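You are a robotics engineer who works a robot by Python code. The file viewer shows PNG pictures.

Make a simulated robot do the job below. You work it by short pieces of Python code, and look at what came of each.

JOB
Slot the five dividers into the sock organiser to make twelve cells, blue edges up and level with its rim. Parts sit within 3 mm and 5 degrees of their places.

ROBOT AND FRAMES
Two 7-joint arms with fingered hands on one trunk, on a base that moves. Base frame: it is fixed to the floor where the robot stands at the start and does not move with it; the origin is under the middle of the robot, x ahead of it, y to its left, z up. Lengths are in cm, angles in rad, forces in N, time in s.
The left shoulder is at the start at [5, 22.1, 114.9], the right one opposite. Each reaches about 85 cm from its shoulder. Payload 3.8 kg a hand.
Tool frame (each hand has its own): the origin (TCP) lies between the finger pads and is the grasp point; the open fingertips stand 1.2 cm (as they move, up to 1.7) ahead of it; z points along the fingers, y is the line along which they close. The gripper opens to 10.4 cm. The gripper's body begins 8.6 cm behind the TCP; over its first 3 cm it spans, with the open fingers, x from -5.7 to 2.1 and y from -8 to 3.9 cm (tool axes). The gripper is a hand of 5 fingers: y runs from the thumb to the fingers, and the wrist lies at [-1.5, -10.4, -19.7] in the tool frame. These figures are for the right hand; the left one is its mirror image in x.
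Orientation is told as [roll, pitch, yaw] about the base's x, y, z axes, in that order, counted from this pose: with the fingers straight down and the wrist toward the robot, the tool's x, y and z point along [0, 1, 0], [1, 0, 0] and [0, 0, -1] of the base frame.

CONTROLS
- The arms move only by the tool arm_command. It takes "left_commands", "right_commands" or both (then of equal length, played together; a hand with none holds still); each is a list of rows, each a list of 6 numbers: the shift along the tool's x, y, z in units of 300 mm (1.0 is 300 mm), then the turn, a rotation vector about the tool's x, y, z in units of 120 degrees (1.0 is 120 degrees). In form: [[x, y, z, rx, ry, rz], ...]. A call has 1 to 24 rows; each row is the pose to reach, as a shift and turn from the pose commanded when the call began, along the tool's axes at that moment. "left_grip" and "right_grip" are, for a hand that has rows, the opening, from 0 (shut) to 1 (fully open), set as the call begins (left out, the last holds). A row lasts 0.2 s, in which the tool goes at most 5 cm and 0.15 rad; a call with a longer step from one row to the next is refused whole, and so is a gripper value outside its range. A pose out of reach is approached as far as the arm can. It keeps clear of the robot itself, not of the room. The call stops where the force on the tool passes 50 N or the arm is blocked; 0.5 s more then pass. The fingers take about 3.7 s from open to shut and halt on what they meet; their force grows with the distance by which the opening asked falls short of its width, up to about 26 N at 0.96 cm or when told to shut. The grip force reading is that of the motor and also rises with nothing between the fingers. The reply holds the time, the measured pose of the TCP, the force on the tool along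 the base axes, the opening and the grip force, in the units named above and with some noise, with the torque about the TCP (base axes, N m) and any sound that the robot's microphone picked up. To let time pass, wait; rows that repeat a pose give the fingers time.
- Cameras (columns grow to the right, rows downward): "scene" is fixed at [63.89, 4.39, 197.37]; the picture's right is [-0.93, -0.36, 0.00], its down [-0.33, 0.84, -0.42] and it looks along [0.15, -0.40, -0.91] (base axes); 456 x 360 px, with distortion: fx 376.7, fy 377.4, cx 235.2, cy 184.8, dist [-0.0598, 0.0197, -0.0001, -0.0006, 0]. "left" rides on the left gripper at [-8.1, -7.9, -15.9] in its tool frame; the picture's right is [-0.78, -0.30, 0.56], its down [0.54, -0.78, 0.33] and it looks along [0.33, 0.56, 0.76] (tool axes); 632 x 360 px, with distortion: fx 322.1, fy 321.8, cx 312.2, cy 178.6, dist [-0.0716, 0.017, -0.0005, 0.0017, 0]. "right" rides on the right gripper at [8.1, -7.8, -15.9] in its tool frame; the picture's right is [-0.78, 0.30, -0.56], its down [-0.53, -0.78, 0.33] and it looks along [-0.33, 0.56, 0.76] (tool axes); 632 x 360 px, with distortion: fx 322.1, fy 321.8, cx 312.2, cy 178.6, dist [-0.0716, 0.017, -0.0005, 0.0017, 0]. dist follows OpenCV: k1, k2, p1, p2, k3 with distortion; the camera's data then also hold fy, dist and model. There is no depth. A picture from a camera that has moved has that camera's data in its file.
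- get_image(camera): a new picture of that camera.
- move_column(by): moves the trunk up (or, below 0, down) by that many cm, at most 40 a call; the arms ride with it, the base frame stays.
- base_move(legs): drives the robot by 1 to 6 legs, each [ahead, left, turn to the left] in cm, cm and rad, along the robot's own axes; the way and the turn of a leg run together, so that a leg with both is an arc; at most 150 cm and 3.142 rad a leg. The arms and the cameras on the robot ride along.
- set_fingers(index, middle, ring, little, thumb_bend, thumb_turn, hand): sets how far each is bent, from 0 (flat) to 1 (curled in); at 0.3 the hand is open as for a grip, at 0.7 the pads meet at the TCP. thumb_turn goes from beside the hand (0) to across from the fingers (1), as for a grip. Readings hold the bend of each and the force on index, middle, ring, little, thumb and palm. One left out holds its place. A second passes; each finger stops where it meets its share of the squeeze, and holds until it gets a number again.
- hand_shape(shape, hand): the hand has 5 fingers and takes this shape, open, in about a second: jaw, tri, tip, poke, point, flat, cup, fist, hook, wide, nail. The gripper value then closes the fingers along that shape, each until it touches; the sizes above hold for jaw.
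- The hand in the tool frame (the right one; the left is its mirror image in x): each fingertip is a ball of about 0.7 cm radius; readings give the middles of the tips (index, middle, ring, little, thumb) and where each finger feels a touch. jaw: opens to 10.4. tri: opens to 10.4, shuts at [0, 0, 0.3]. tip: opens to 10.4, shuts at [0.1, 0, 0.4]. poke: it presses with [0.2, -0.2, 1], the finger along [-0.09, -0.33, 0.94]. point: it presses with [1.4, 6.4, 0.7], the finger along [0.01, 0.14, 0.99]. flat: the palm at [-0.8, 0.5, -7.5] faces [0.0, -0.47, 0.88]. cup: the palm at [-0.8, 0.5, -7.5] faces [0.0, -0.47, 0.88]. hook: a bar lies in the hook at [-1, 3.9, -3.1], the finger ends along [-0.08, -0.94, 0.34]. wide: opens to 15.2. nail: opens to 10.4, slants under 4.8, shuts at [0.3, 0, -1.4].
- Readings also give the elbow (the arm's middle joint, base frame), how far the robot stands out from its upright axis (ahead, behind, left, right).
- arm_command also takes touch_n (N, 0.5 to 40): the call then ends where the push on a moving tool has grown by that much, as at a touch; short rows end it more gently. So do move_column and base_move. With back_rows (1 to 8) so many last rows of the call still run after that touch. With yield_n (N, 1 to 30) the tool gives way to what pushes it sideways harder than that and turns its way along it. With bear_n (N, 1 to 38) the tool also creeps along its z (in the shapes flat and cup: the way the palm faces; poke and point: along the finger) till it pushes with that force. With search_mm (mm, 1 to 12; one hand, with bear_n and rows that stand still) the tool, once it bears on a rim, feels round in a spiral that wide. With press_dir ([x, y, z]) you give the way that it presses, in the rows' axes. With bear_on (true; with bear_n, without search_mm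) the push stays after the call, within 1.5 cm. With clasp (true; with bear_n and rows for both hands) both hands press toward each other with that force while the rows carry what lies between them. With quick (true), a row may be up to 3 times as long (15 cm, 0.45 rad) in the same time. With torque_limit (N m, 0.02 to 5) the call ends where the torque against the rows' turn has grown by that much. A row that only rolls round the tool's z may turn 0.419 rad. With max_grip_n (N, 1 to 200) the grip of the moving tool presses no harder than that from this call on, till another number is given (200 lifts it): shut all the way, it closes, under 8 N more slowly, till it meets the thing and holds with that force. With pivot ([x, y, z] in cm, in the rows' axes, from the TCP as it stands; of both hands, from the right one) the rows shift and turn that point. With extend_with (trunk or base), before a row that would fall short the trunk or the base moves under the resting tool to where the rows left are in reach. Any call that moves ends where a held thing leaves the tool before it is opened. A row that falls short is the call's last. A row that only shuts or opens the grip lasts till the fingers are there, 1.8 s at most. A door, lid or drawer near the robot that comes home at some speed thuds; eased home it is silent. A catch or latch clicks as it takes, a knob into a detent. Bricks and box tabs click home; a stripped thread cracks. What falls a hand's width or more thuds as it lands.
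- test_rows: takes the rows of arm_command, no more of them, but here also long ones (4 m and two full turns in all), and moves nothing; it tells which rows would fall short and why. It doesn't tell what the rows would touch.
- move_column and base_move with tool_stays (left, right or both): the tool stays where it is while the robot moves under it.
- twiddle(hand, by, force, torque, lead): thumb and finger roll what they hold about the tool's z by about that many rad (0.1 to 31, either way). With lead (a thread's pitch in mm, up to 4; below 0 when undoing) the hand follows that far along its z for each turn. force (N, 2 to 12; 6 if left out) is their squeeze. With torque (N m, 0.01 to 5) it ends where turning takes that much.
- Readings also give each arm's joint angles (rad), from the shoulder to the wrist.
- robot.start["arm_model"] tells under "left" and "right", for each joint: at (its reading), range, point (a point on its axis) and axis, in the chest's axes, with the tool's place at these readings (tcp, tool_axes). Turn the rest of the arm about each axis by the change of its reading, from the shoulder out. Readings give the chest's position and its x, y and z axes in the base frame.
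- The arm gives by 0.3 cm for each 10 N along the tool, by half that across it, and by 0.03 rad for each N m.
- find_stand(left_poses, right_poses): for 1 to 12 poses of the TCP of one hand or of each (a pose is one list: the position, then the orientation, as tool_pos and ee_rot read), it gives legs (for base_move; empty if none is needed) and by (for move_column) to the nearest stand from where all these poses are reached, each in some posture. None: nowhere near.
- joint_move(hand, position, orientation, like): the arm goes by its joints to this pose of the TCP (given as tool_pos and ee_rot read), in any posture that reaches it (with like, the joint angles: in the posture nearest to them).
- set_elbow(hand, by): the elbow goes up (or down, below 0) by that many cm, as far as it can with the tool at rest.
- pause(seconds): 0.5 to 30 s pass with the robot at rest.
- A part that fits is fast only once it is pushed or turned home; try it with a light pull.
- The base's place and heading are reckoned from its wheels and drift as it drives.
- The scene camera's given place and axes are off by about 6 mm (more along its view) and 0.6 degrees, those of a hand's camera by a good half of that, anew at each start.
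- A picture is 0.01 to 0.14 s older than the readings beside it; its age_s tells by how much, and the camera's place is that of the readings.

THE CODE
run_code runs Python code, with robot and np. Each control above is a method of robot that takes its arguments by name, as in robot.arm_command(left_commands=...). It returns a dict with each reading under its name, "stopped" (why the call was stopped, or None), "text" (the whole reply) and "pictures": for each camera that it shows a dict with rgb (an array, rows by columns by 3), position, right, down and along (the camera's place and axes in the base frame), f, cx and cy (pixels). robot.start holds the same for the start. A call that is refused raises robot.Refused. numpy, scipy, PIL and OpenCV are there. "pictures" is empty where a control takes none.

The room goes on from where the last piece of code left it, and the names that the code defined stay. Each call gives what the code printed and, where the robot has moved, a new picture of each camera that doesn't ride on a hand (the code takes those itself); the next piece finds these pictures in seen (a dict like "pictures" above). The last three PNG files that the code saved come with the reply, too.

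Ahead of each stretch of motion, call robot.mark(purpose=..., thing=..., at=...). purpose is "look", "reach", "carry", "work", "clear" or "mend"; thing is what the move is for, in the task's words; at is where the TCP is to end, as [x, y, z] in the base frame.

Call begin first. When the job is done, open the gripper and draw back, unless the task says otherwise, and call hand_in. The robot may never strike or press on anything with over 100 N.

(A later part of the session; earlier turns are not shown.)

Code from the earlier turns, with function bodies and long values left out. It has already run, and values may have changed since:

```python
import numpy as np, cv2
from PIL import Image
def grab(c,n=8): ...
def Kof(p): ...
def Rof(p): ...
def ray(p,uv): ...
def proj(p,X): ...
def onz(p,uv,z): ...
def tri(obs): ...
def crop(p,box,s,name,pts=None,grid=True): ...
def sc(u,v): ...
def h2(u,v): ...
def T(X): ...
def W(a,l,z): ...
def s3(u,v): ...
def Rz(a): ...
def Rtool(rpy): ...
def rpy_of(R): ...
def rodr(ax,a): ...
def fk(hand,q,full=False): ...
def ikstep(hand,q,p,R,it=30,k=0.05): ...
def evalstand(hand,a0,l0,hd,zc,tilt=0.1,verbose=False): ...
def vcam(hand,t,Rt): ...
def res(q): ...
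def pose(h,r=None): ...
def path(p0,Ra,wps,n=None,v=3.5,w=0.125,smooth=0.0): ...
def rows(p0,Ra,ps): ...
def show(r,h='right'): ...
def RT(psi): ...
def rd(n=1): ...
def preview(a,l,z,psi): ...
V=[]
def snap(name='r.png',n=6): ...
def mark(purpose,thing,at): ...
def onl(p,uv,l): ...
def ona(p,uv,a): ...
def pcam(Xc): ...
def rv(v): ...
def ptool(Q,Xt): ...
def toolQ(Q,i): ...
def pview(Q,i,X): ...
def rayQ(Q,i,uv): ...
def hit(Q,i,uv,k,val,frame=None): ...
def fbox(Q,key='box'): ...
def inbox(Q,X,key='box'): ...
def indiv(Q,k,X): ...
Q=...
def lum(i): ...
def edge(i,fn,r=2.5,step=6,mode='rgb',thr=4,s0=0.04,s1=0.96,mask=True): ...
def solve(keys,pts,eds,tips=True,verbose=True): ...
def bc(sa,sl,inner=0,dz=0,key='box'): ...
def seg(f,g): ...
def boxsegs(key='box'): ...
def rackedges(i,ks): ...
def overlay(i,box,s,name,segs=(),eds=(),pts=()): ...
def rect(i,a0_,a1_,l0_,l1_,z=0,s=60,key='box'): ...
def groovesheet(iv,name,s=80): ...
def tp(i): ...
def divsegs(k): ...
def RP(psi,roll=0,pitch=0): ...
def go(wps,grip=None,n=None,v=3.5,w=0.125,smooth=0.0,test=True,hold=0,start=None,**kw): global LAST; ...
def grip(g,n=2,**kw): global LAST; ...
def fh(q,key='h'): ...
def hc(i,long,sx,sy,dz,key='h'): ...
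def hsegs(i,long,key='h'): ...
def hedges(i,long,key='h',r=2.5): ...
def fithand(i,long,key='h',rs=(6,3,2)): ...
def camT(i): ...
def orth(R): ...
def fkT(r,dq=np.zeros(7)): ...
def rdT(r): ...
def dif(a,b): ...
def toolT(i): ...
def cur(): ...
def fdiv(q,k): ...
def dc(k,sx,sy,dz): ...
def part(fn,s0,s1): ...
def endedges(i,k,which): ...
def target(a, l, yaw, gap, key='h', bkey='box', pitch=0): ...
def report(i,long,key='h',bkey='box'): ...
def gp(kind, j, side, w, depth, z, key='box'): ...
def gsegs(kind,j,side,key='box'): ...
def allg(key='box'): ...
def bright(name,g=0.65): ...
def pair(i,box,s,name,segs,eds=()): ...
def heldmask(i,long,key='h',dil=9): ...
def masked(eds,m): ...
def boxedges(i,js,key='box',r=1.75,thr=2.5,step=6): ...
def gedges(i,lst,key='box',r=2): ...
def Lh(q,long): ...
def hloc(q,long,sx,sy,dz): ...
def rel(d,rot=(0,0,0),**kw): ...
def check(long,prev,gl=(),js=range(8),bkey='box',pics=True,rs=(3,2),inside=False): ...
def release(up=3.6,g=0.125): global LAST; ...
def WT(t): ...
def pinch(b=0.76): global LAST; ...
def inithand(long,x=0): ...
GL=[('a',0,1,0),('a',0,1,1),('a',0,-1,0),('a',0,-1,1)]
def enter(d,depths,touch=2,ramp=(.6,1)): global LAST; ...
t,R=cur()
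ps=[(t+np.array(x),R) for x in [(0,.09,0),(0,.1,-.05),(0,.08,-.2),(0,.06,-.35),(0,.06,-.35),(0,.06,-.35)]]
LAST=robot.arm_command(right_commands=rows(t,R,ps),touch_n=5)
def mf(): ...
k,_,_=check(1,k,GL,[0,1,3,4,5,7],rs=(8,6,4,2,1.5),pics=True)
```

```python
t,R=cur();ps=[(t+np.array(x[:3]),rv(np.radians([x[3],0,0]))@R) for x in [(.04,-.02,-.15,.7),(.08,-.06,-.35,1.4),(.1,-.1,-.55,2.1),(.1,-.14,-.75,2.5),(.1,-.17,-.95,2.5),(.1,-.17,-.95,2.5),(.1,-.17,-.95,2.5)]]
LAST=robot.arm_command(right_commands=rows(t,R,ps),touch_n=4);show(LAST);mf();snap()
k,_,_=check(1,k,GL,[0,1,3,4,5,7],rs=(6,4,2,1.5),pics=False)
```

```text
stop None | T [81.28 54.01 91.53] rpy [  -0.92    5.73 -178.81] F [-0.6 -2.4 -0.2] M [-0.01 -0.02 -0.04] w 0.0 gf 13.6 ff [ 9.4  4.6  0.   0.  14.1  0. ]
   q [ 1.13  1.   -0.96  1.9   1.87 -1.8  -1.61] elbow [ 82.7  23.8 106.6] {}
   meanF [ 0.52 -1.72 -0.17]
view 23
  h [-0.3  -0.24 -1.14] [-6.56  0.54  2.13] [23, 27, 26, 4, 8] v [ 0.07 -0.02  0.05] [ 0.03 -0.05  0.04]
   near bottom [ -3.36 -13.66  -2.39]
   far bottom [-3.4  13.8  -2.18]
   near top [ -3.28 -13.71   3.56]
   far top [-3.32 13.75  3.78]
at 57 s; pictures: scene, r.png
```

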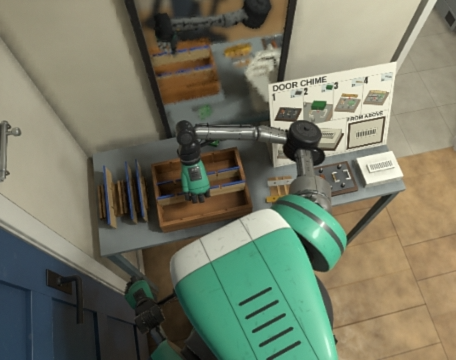

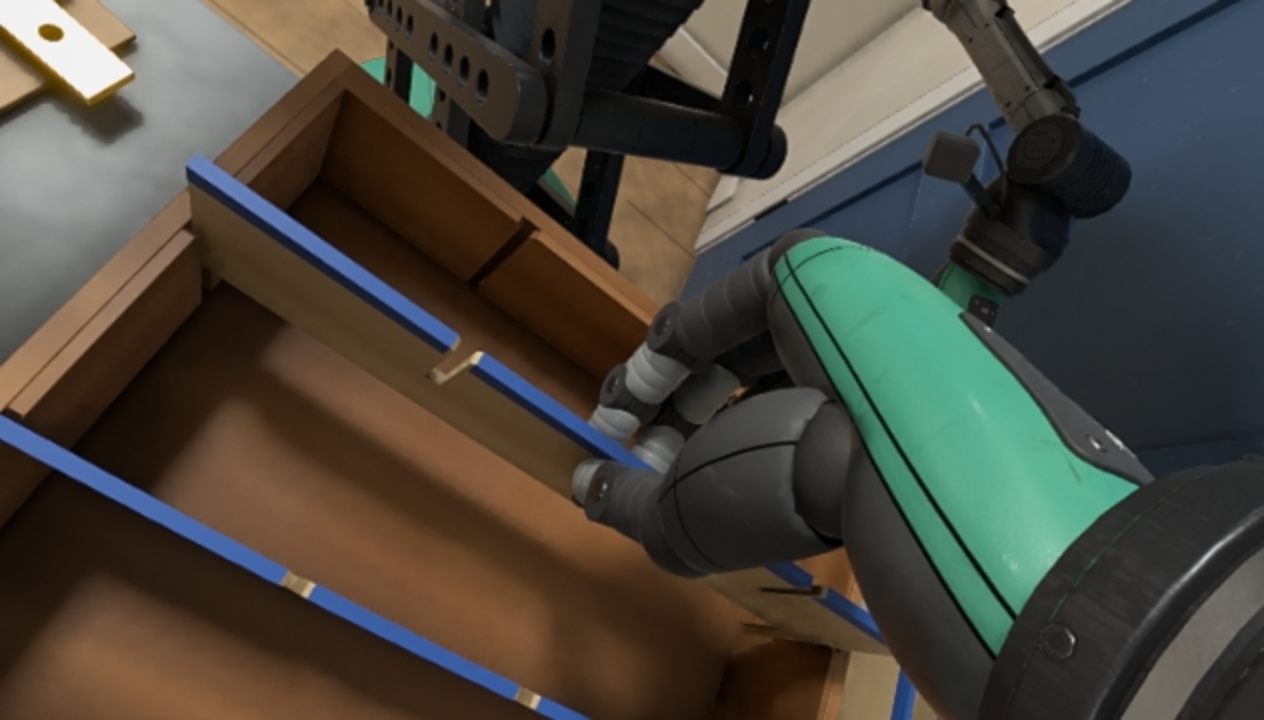

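```python
LAST=robot.set_fingers(ring=0.725,hand='right');show(LAST);print({k_:LAST.get(k_) for k_ in ['right_bend','right_fingertips','right_touch']})
t,R=cur();ps=[(t+np.array([-.02*min(j+1,2),l_,-z_]),R) for j,(l_,z_) in enumerate([(-.08,0),(-.11,.03),(-.11,.2),(-.11,.5),(-.11,.85),(-.11,1.2),(-.11,1.55),(-.11,1.9),(-.11,2.25),(-.11,2.6),(-.11,2.95),(-.11,3.3),(-.11,3.55),(-.11,3.75),(-.11,3.9),(-.11,4.05)])]
LAST=robot.arm_command(right_commands=rows(t,R,ps),touch_n=5);show(LAST);print(dif(cur(),(t,R)).round(2));snap()
k,_,_=check(1,k,GL,[0,1,3,4,5,7],rs=(6,4,2,1.5),pics=False)
```

```text
stop None | T [81.28 54.03 91.53] rpy [  -0.92    5.96 -178.58] F [ 0.1 -2.4  0.5] M [-0.04 -0.02  0.05] w 0.0 gf 15.2 ff [ 8.6  4.2  2.8  0.  15.5  0. ]
   q [ 1.13  1.   -0.96  1.89  1.87 -1.8  -1.61] elbow [ 82.8  23.7 106.8] {}
{'right_bend': [0.71, 0.71, 0.71, 0.65, 0.7, 1.0], 'right_fingertips': [[0.75, 0.53, 0.12], [-1.04, 0.64, 0.04], [-2.69, 0.41, -0.24], [-4.32, 1.61, -1.17], [0.28, -0.68, 0.28]], 'right_touch': [[0.69, 0.17, 0.2], [-1.03, 0.11, 0.12], [-2.72, -0.05, -0.21], None, [0.21, -0.2, 0.22]]}
stop stopped in row 15 (right hand): the force on the tool changed by as much as was asked; the commanded pose now lies on the row's line, as far along as the tool got | T [81.05 54.   88.01] rpy [  -0.92    5.84 -178.52] F [-3.   0.5  0.8] M [-0.02 -0.03  0.19] w 0.0 gf 17.2 ff [ 8.2  3.7  6.4  0.  16.4  0. ]
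   q [ 1.06  1.   -0.99  1.88  1.81 -1.75 -1.66] elbow [ 82.2  23.3 105.8] {}
[-0.29 -0.03 -3.56  0.1   0.04  0.17]
view 24
  h [-0.64 -0.28 -0.94] [-6.93  1.61  2.27] [24, 30, 28, 1, 9] v [ 0.15 -0.09 -0.02] [-0.01 -0.07 -0.  ]
   near bottom [ -3.44 -13.53  -5.91]
   far bottom [-3.57 13.93 -6.19]
   near top [ -3.34 -13.47   0.05]
   far top [-3.47 13.99 -0.24]
at 62 s; pictures: scene, r.png
```

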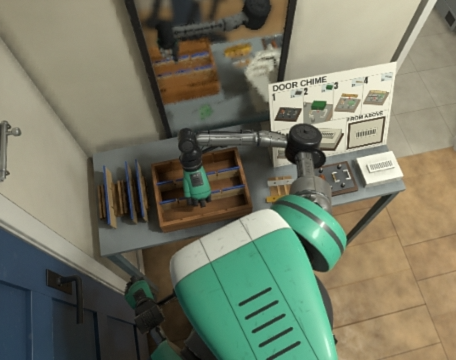

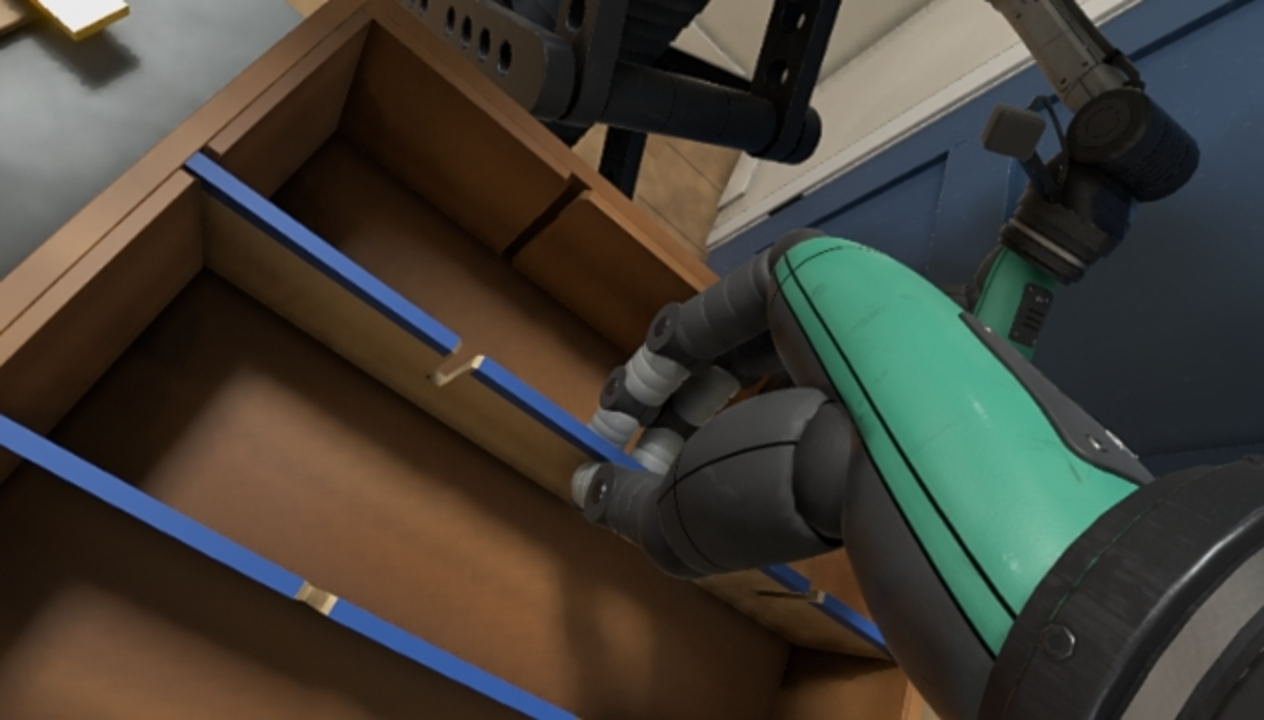

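```python
mark('clear','second long divider',WT(cur()[0]+[0,0,4.2]))
def release(up=4.2,g=0.125):
    global LAST
    t,R=cur();ps=[(t+np.array([0,0,d]),R) for d in [0,0,0.1,0.8,2.0,3.3,up]]
    LAST=robot.arm_command(right_commands=rows(t,R,ps),right_grip=g);show(LAST);print(LAST['right_shape'],LAST['right_fingertips'])
release(g=0.118);snap();i=len(V)-1
Q['v%d'%i]=np.zeros(6)
for r_ in (3,1.75): Eb=boxedges(i,[0,1,3,4,5,7],r=r_);solve(['v%d'%i],[],Eb,verbose=r_<2)
def lsegs(key='box'): return [(inbox(Q,[g+s*.21,-13.73,0],key),inbox(Q,[g+s*.21,13.73,0],key)) for g in Q['ga'] for s in(-1,1)]
overlay(i,(0,40,460,360),3,'a.png',segs=boxsegs()+lsegs());bright('a.png')
```

```text
stop None | T [81.08 54.01 92.18] rpy [  -0.97    5.79 -178.75] F [-1.1  0.5 -0.8] M [0.02 0.01 0.05] w 1.12 gf 0.1 ff [0.1 0.  0.1 0.  0.1 0.1]
   q [ 1.13  1.   -0.94  1.9   1.88 -1.82 -1.6 ] elbow [ 82.4  23.9 106.3] {}
jaw [[0.68, 1.16, 0.39], [-1.12, 1.15, 0.35], [-2.79, 1.36, 0.03], [-4.16, 1.63, -1.15], [0.03, -1.37, 0.43]]
view 25
cost 30.9 n 158
  v25 [ 0.102  -0.1028 -0.0434 -0.0008 -0.001   0.0006] +- [0.014 0.008 0.011 0.001 0.001 0.001]
at 65 s; pictures: scene, r.png, a.png
```

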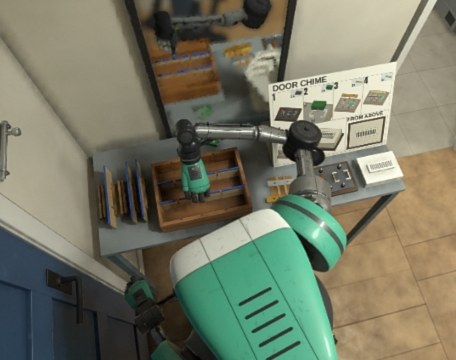

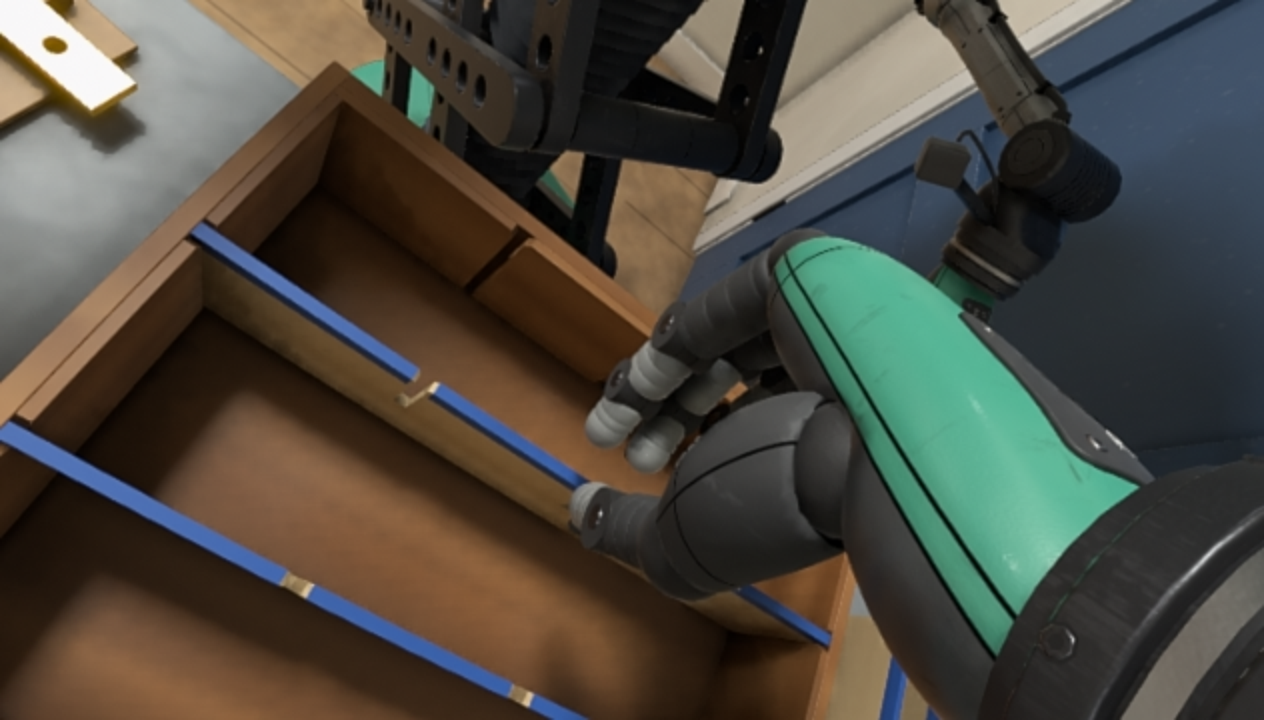

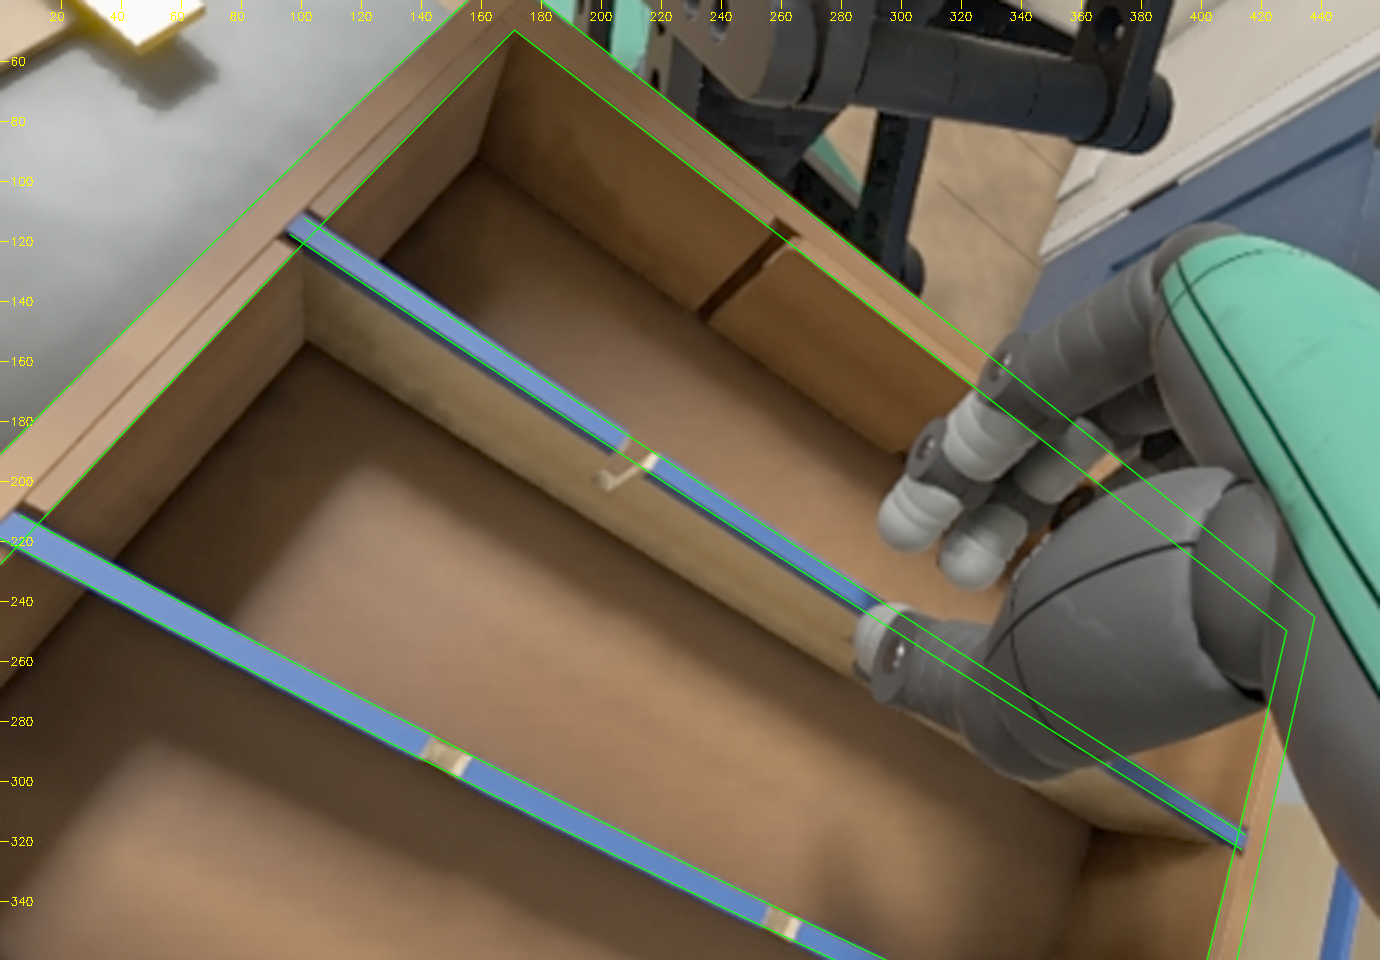

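```python
for i in (9,10):
    Q['v%d'%i]=np.zeros(6)
    for r_ in (3,1.75): solve(['v%d'%i],[],boxedges(i,[1,2,3,5,6,7],r=r_),verbose=False)
def sheet(items,name,s=110,hw=.8):
    ims=[]
    for i,a,l in items:
        n=int(2*hw*s)-2;im=rect(i,a-hw,a+hw,l-hw,l+hw,s=s)[:n,:n].copy();c=int(hw*s)
        im=((im/255.)**.65*255).astype(np.uint8)
        for o in(-.4,0,.4): im[::4,c+int(o*s)]=(0,255,0)
        im[c,::4]=(0,255,0);im[:,-1]=255;im[-1]=255;cv2.putText(im,'%d a%.1f l%.2f'%(i,a,l),(2,12),0,.4,(255,255,0),1);ims.append(im)
    while len(ims)%7: ims.append(ims[0]*0)
    Image.fromarray(np.vstack([np.hstack(ims[j:j+7]) for j in range(0,len(ims),7)])).save(name)
g0,g1,g2=Q['gl']
sheet([(0,-10.16,g0),(0,10.16,g0),(25,-10.16,g0),(25,-3.4,g0),(25,3.37,g0),(15,3.37,g0),(15,-10.16,g0),
       (1,-10.16,g1),(1,10.16,g1),(9,10.16,g1),(10,10.16,g1),(10,3.37,g1),(25,3.37,g1),(15,3.37,g1),
       (1,-10.16,g2),(1,10.16,g2),(9,10.16,g2),(10,10.16,g2),(10,3.37,g2),(9,3.37,g2),(24,-3.4,g2)],'a.png')
def face(i,k,s=55):
    xs=np.arange(-11,11,1/s);zs=np.arange(.3,-4.3,-1/s);Z,X=np.meshgrid(zs,xs,indexing='ij')
    uv=pview(Q,i,indiv(Q,k,np.stack([X,np.full_like(X,-.2),Z],-1).reshape(-1,3))).reshape(X.shape+(2,)).astype(np.float32)
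    im=cv2.remap(V[i]['rgb'],uv[...,0],uv[...,1],cv2.INTER_CUBIC)
    for x in(-10.24,-3.635,-3.135,3.135,3.635,10.24): im[::5,int((x+11)*s)]=(0,255,0)
    return im
Image.fromarray(np.vstack([face(0,4),face(1,4),face(1,3),face(3,1)])).save('b.png');bright('b.png')
```

```text
at 65 s; pictures: a.png, b.png
```

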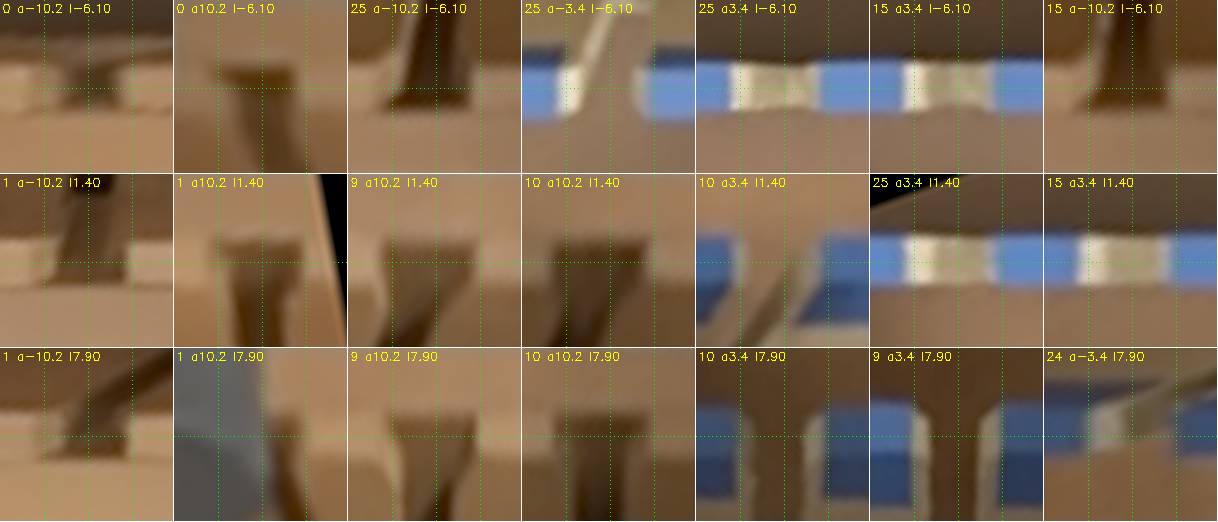

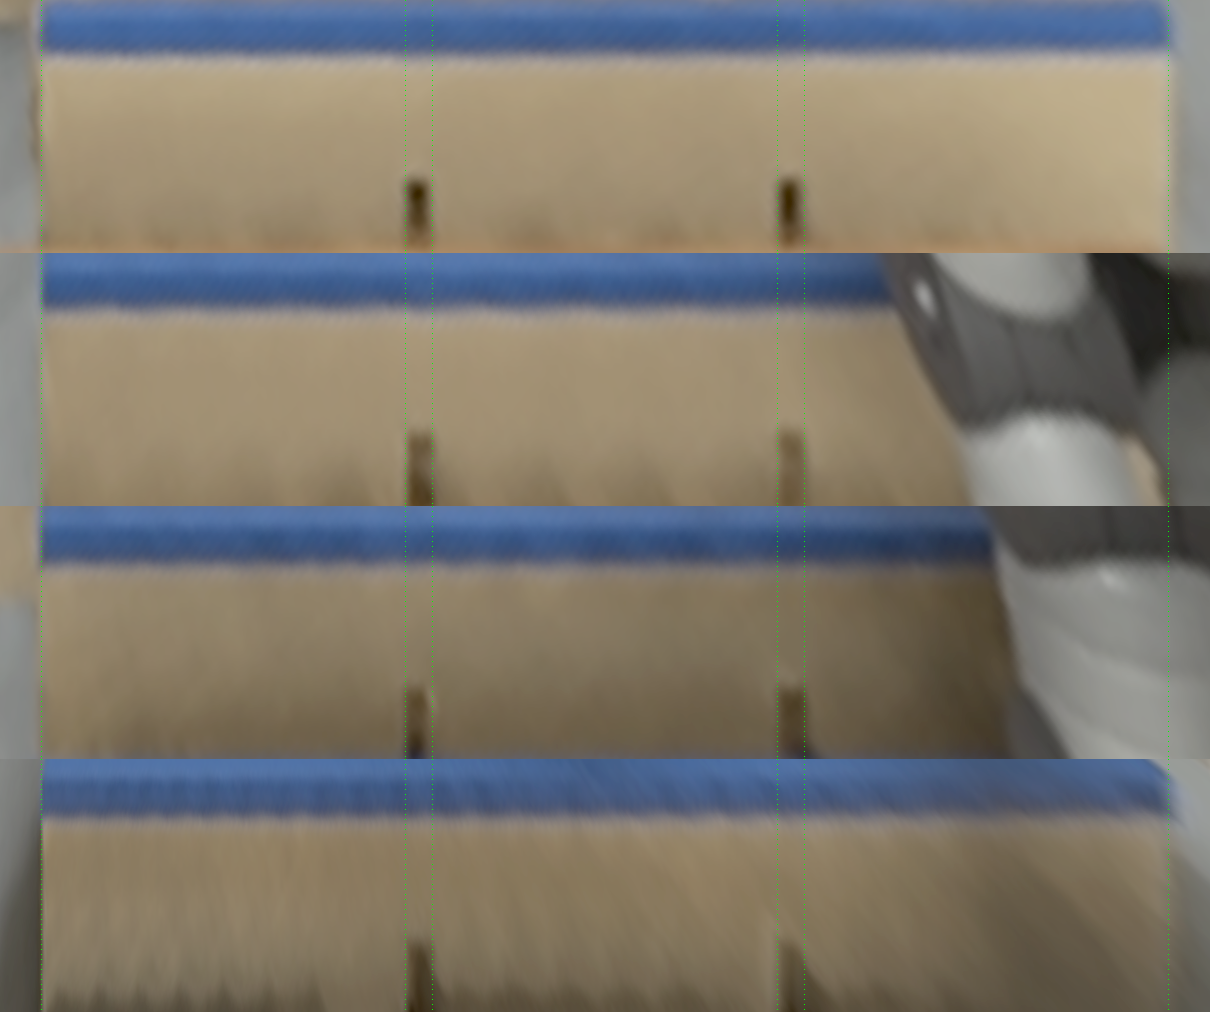

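```python
Q['gl']=np.array([-6.06,1.44,7.91]);Q['ga']=np.array([-3.39,3.38])
def pinch():
    global LAST
    LAST=robot.set_fingers(index=.81,middle=.73,ring=.715,thumb_bend=.80,hand='right');show(LAST);print({k:LAST.get(k) for k in ['right_bend','right_fingertips','right_touch']})
mark('reach','first short divider',W(88.6,83.55,87.7))
t,R=cur()
go([([86,72,93.3],RP(130,0,2)),([88.6,83.6,91.2],RP(89.15))],grip=0.17,smooth=2);snap()
overlay(len(V)-1,(0,60,460,360),3,'r.png',segs=divsegs(1)+divsegs(3));
```

```text
stop None | T [88.7  83.66 90.93] rpy [-0.23  0.06 89.23] F [ 0.9 -0.3  0.5] M [ 0.02 -0.02  0.  ] w 1.72 gf 0.0 ff [0.1 0.1 0.  0.  0.  0. ]
   q [ 1.32  0.4  -1.1   1.27  1.23 -1.12 -0.17] elbow [ 81.7  41.4 106. ] {}
   cam-tool [88.77 83.51 90.85] [-0.2   0.17 89.15]
view 26
at 68 s; pictures: scene, r.png
```

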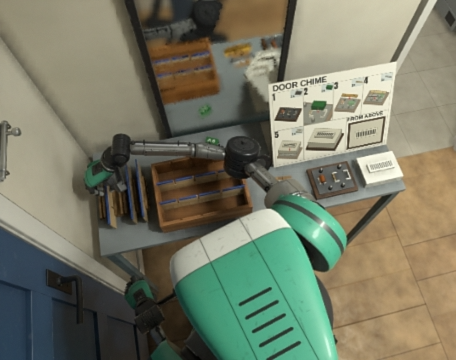

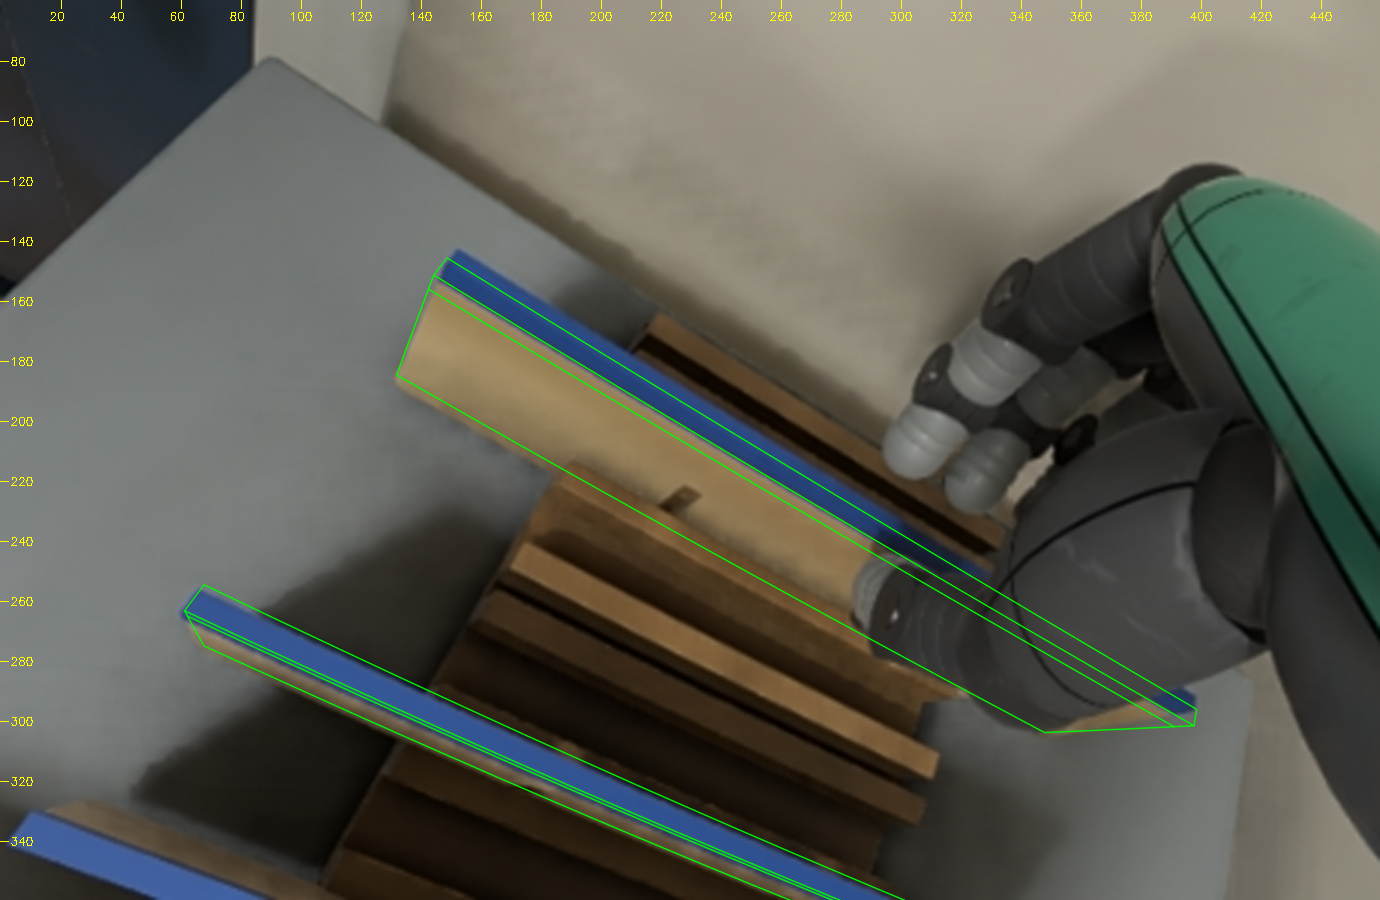

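```python
r=go([([88.7,83.65,87.65],RP(89.15))],v=0.8,touch_n=4)
if r and not r['stopped'] and max(r['right_finger forces'])<1.5:
    pinch()
    if LAST['right_gripper_force']>12 and abs(LAST['right_ft_torque'][2])<0.13:
        mark('carry','first short divider',W(84.55,48.2,87.8))
        t,R=cur();go([(t+[0,0,7.9],R)],v=1.2);snap();print({k:LAST.get(k) for k in ['right_fingertips','right_touch']})
        hk=inithand(0,0)
    else: snap()
```

```text
stop None | T [88.52 83.68 87.71] rpy [ 0.29  0.06 89.29] F [ 0.9 -0.  -0.5] M [ 0.    0.02 -0.01] w 1.72 gf 0.1 ff [0.  0.  0.1 0.  0.  0.1]
   q [ 1.28  0.39 -1.1   1.24  1.22 -1.06 -0.19] elbow [ 81.3  41.4 104.4] {}
   cam-tool [88.52 83.7  87.75] [ 0.33  0.03 89.32]
stop None | T [88.56 83.65 87.76] rpy [ 0.34 -0.   89.63] F [ 1.5 -0.6  1.6] M [-0.01  0.03  0.18] w 0.0 gf 25.6 ff [ 9.3 10.7  5.6  0.1 25.5  0.1]
   q [ 1.28  0.39 -1.1   1.24  1.22 -1.07 -0.2 ] elbow [ 81.3  41.4 104.4] {}
{'right_bend': [0.71, 0.71, 0.72, 0.63, 0.69, 1.0], 'right_fingertips': [[0.73, 0.84, 0.23], [-0.93, 0.64, 0.03], [-2.73, 0.29, -0.19], [-4.36, 1.77, -1.13], [0.44, -0.55, 0.21]], 'right_touch': [[0.89, 0.33, 0.16], [-0.72, 0.11, 0.11], [-2.64, -0.05, -0.16], None, [0.31, -0.03, 0.22]]}
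view 27
at 71 s; pictures: scene, r.png
```

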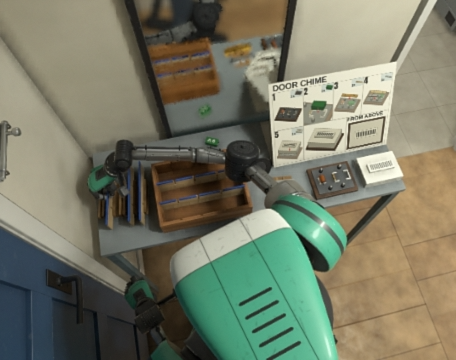

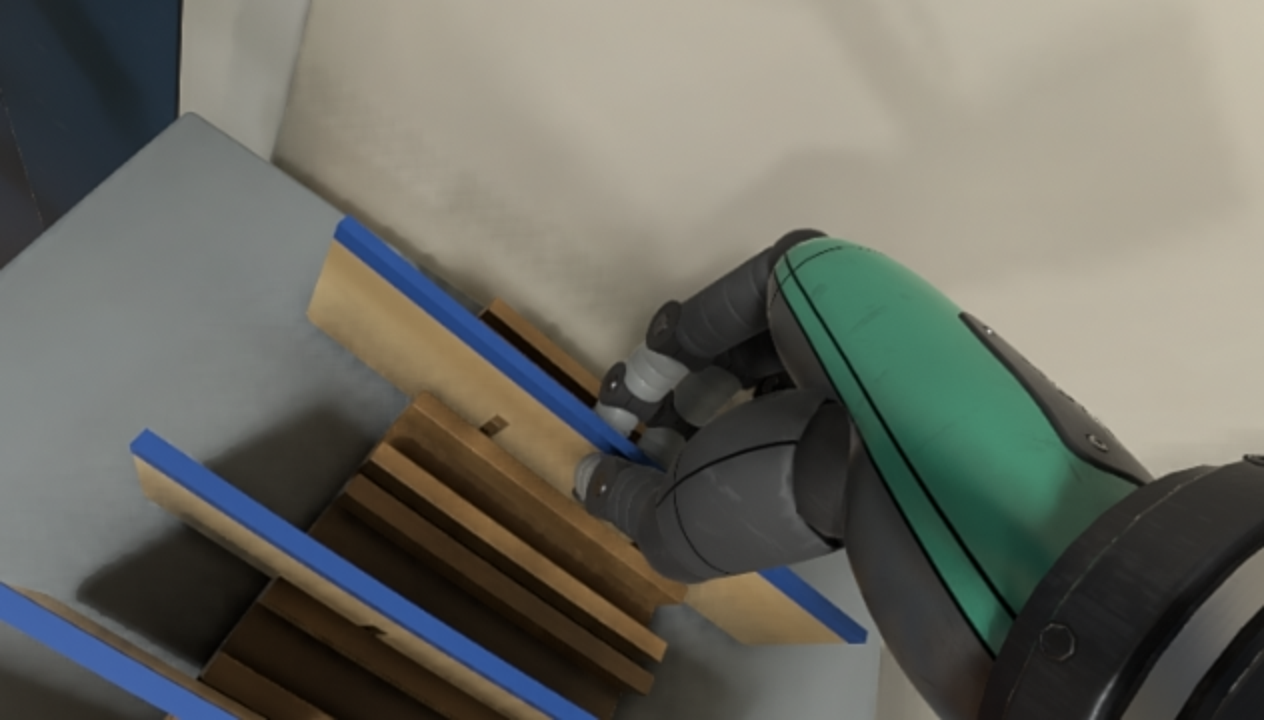

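```python
mark('mend','first short divider',WT(cur()[0]))
LAST=robot.set_fingers(ring=0.66,hand='right');show(LAST);print({k_:LAST.get(k_) for k_ in ['right_bend','right_fingertips','right_touch']});snap();
```

```text
stop None | T [88.5  83.7  87.71] rpy [ 0.34 -0.06 89.4 ] F [-0.4  0.4  0.1] M [0.03 0.01 0.02] w 0.0 gf 22.3 ff [11.6 10.4  0.1  0.1 21.9  0. ]
   q [ 1.28  0.39 -1.1   1.24  1.22 -1.06 -0.19] elbow [ 81.3  41.4 104.4] {}
{'right_bend': [0.7, 0.71, 0.67, 0.63, 0.69, 1.0], 'right_fingertips': [[0.85, 0.93, 0.24], [-0.97, 0.59, 0.21], [-2.57, 1.15, -0.08], [-4.36, 1.77, -1.13], [0.41, -0.52, 0.13]], 'right_touch': [[0.78, 0.37, 0.2], [-0.89, 0.21, 0.08], None, None, [0.31, -0.03, 0.12]]}
view 28
at 72 s; pictures: scene, r.png
```

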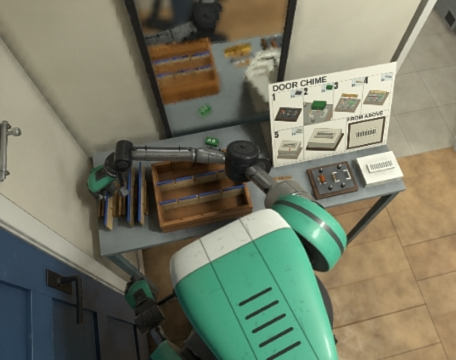

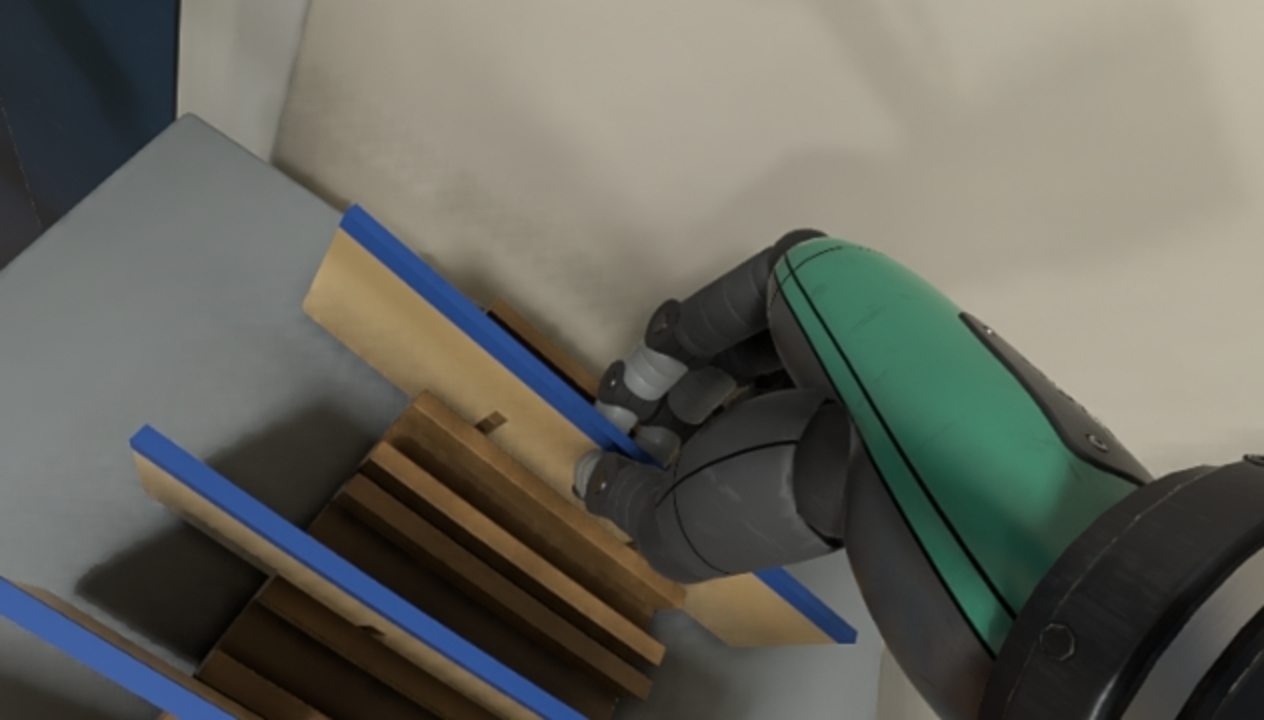

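```python
mark('carry','first short divider',W(84.55,48.2,87.8))
t,R=cur();go([(t+[0,0,7.9],R)],v=1.2);snap('a.png');print({k_:LAST.get(k_) for k_ in ['right_fingertips','right_touch']})
def inithand(long,x=0,yaws=(0,)):
    i=len(V)-1;k='h%d'%i;best=None
    for yaw in yaws:
      for roll in (-.15,0,.1):
        Q[k]=np.array([x,.1+roll*1.5,-1.3,roll,0,yaw])
        for r in (8,4,2.5): E=hedges(i,long,k,r);solve([k],[],E,verbose=False)
        E=hedges(i,long,k,1.5);sc_=sum(len(e[2]) for e in E)
        if best is None or sc_>best[0]: best=(sc_,Q[k].copy())
    Q[k]=best[1];E=fithand(i,long,k,rs=(2,));overlay(i,(60,50,460,350),3,'r.png',segs=hsegs(i,long,k),eds=E);return k
hk=inithand(0,-.2,(.12,.17))
```

```text
stop None | T [88.6  83.68 95.72] rpy [ 0.34 -0.06 89.29] F [-0.1 -0.4 -0.9] M [0.02 0.01 0.  ] w 0.0 gf 20.0 ff [13.   7.8  0.1  0.  21.   0. ]
   q [ 1.38  0.39 -1.04  1.27  1.25 -1.21 -0.15] elbow [ 82.3  42.  107.9] {}
   cam-tool [88.59 83.65 95.62] [ 0.29  0.01 89.31]
view 29
{'right_fingertips': [[0.79, 0.91, 0.26], [-0.92, 0.57, 0.13], [-2.61, 1.06, 0.0], [-4.36, 1.77, -1.13], [0.54, -0.48, 0.1]], 'right_touch': [[0.91, 0.48, 0.2], [-0.79, 0.06, 0.12], None, None, [0.45, 0.05, 0.12]]}
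cost 3.3 n 99
  h29 [ 0.0697  0.0855 -1.2169  0.0576 -0.0196  0.2508] +- [0.032 0.03  0.035 0.003 0.005 0.003]
  deg [ 3.3  -1.12 14.37] [23, 24, 27, 9, 10]
at 74 s; pictures: scene, a.png, r.png
```

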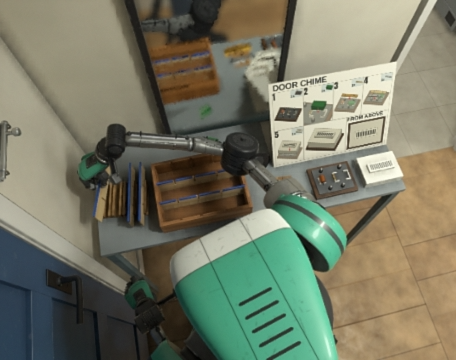

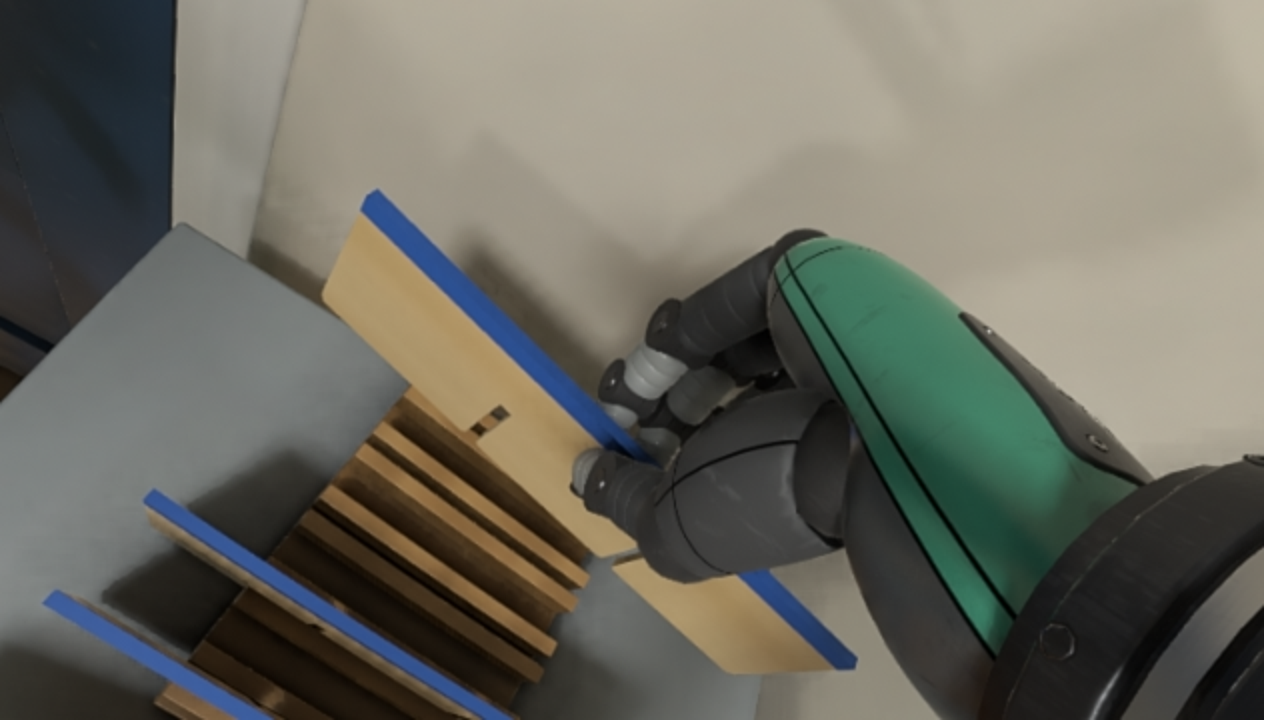

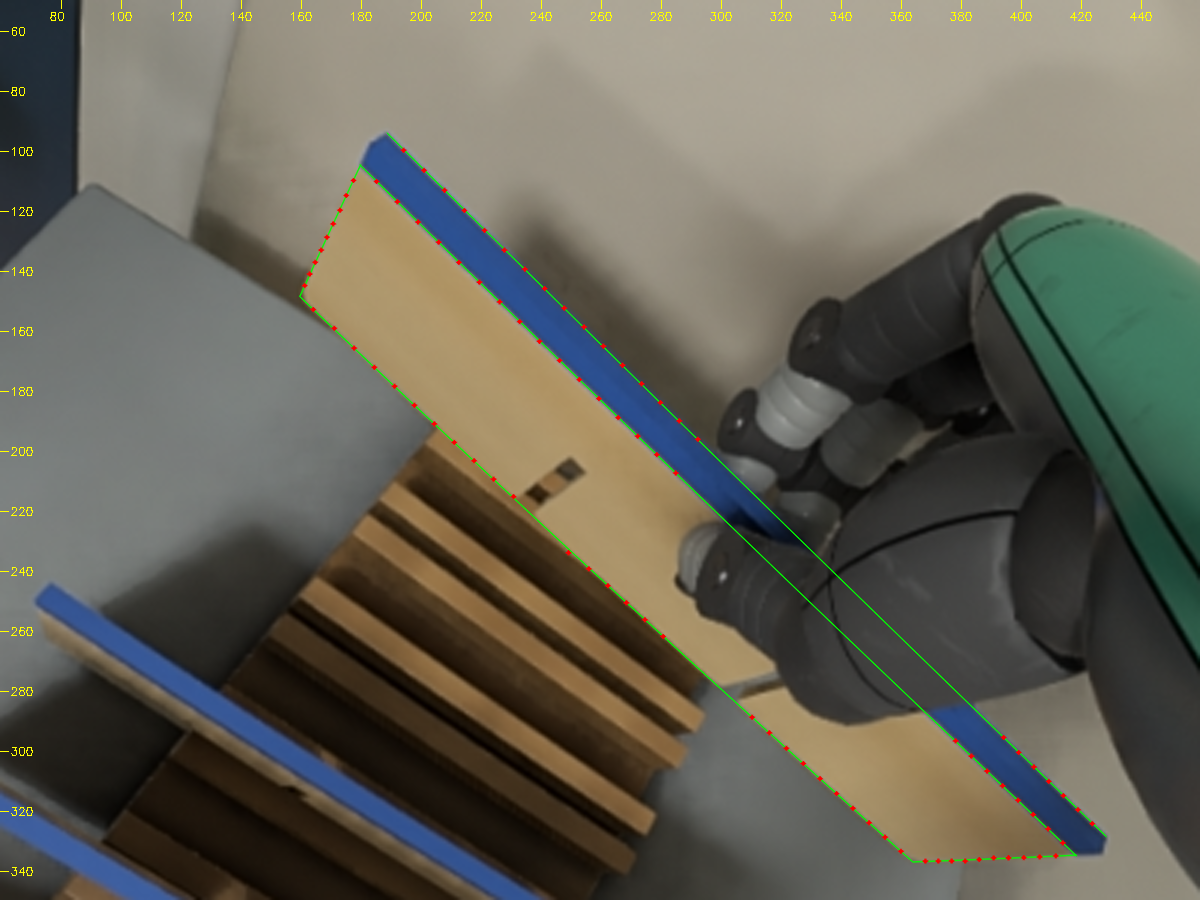

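```python
def carry(j,hk,gap=0.7):
    tg=target(0,Q['gl'][j],0,gap,hk);t,R=cur()
    mid=(t*.15+tg[0]*.85+[0,0,.9],tg[1])
    r=go([mid,tg],smooth=1,v=3.2)
    if r: snap()
    return r
if carry(0,hk):
    GL=[('l',0,1,0),('l',0,1,1),('l',0,-1,0),('l',0,-1,1)]
    k,EHx,Ex=check(0,hk,GL,[0,1,2,4,5,6,7],rs=(5,3,1.5))
    overlay(len(V)-1,(0,0,460,360),3,'a.png',eds=Ex+EHx,segs=lsegs());bright('a.png')
```

```text
stop None | T [84.69 48.34 94.54] rpy [  0.34  -3.61 103.04] F [ 0.6  0.8 -0.1] M [ 0.03 -0.02  0.  ] w 0.0 gf 21.1 ff [13.3  7.7  0.1  0.  20.9  0. ]
   q [ 0.88  1.76 -0.86  2.2   2.15 -0.88 -0.87] elbow [ 72.9   8.9 118.7] {}
   cam-tool [84.74 48.26 94.57] [  0.37  -3.58 103.03]
view 30
  h [ 0.08  0.08 -1.23] [ 3.51 -1.16 15.09] [24, 24, 30, 9, 10] v [-0.08  0.12  0.05] [ 0.02  0.07 -0.03]
   near bottom [-10.17  -5.67   0.74]
   far bottom [10.3  -6.1   0.83]
   near top [-10.19  -5.68   6.7 ]
   far top [10.28 -6.11  6.79]
at 77 s; pictures: scene, b.png, c.png, a.png
```

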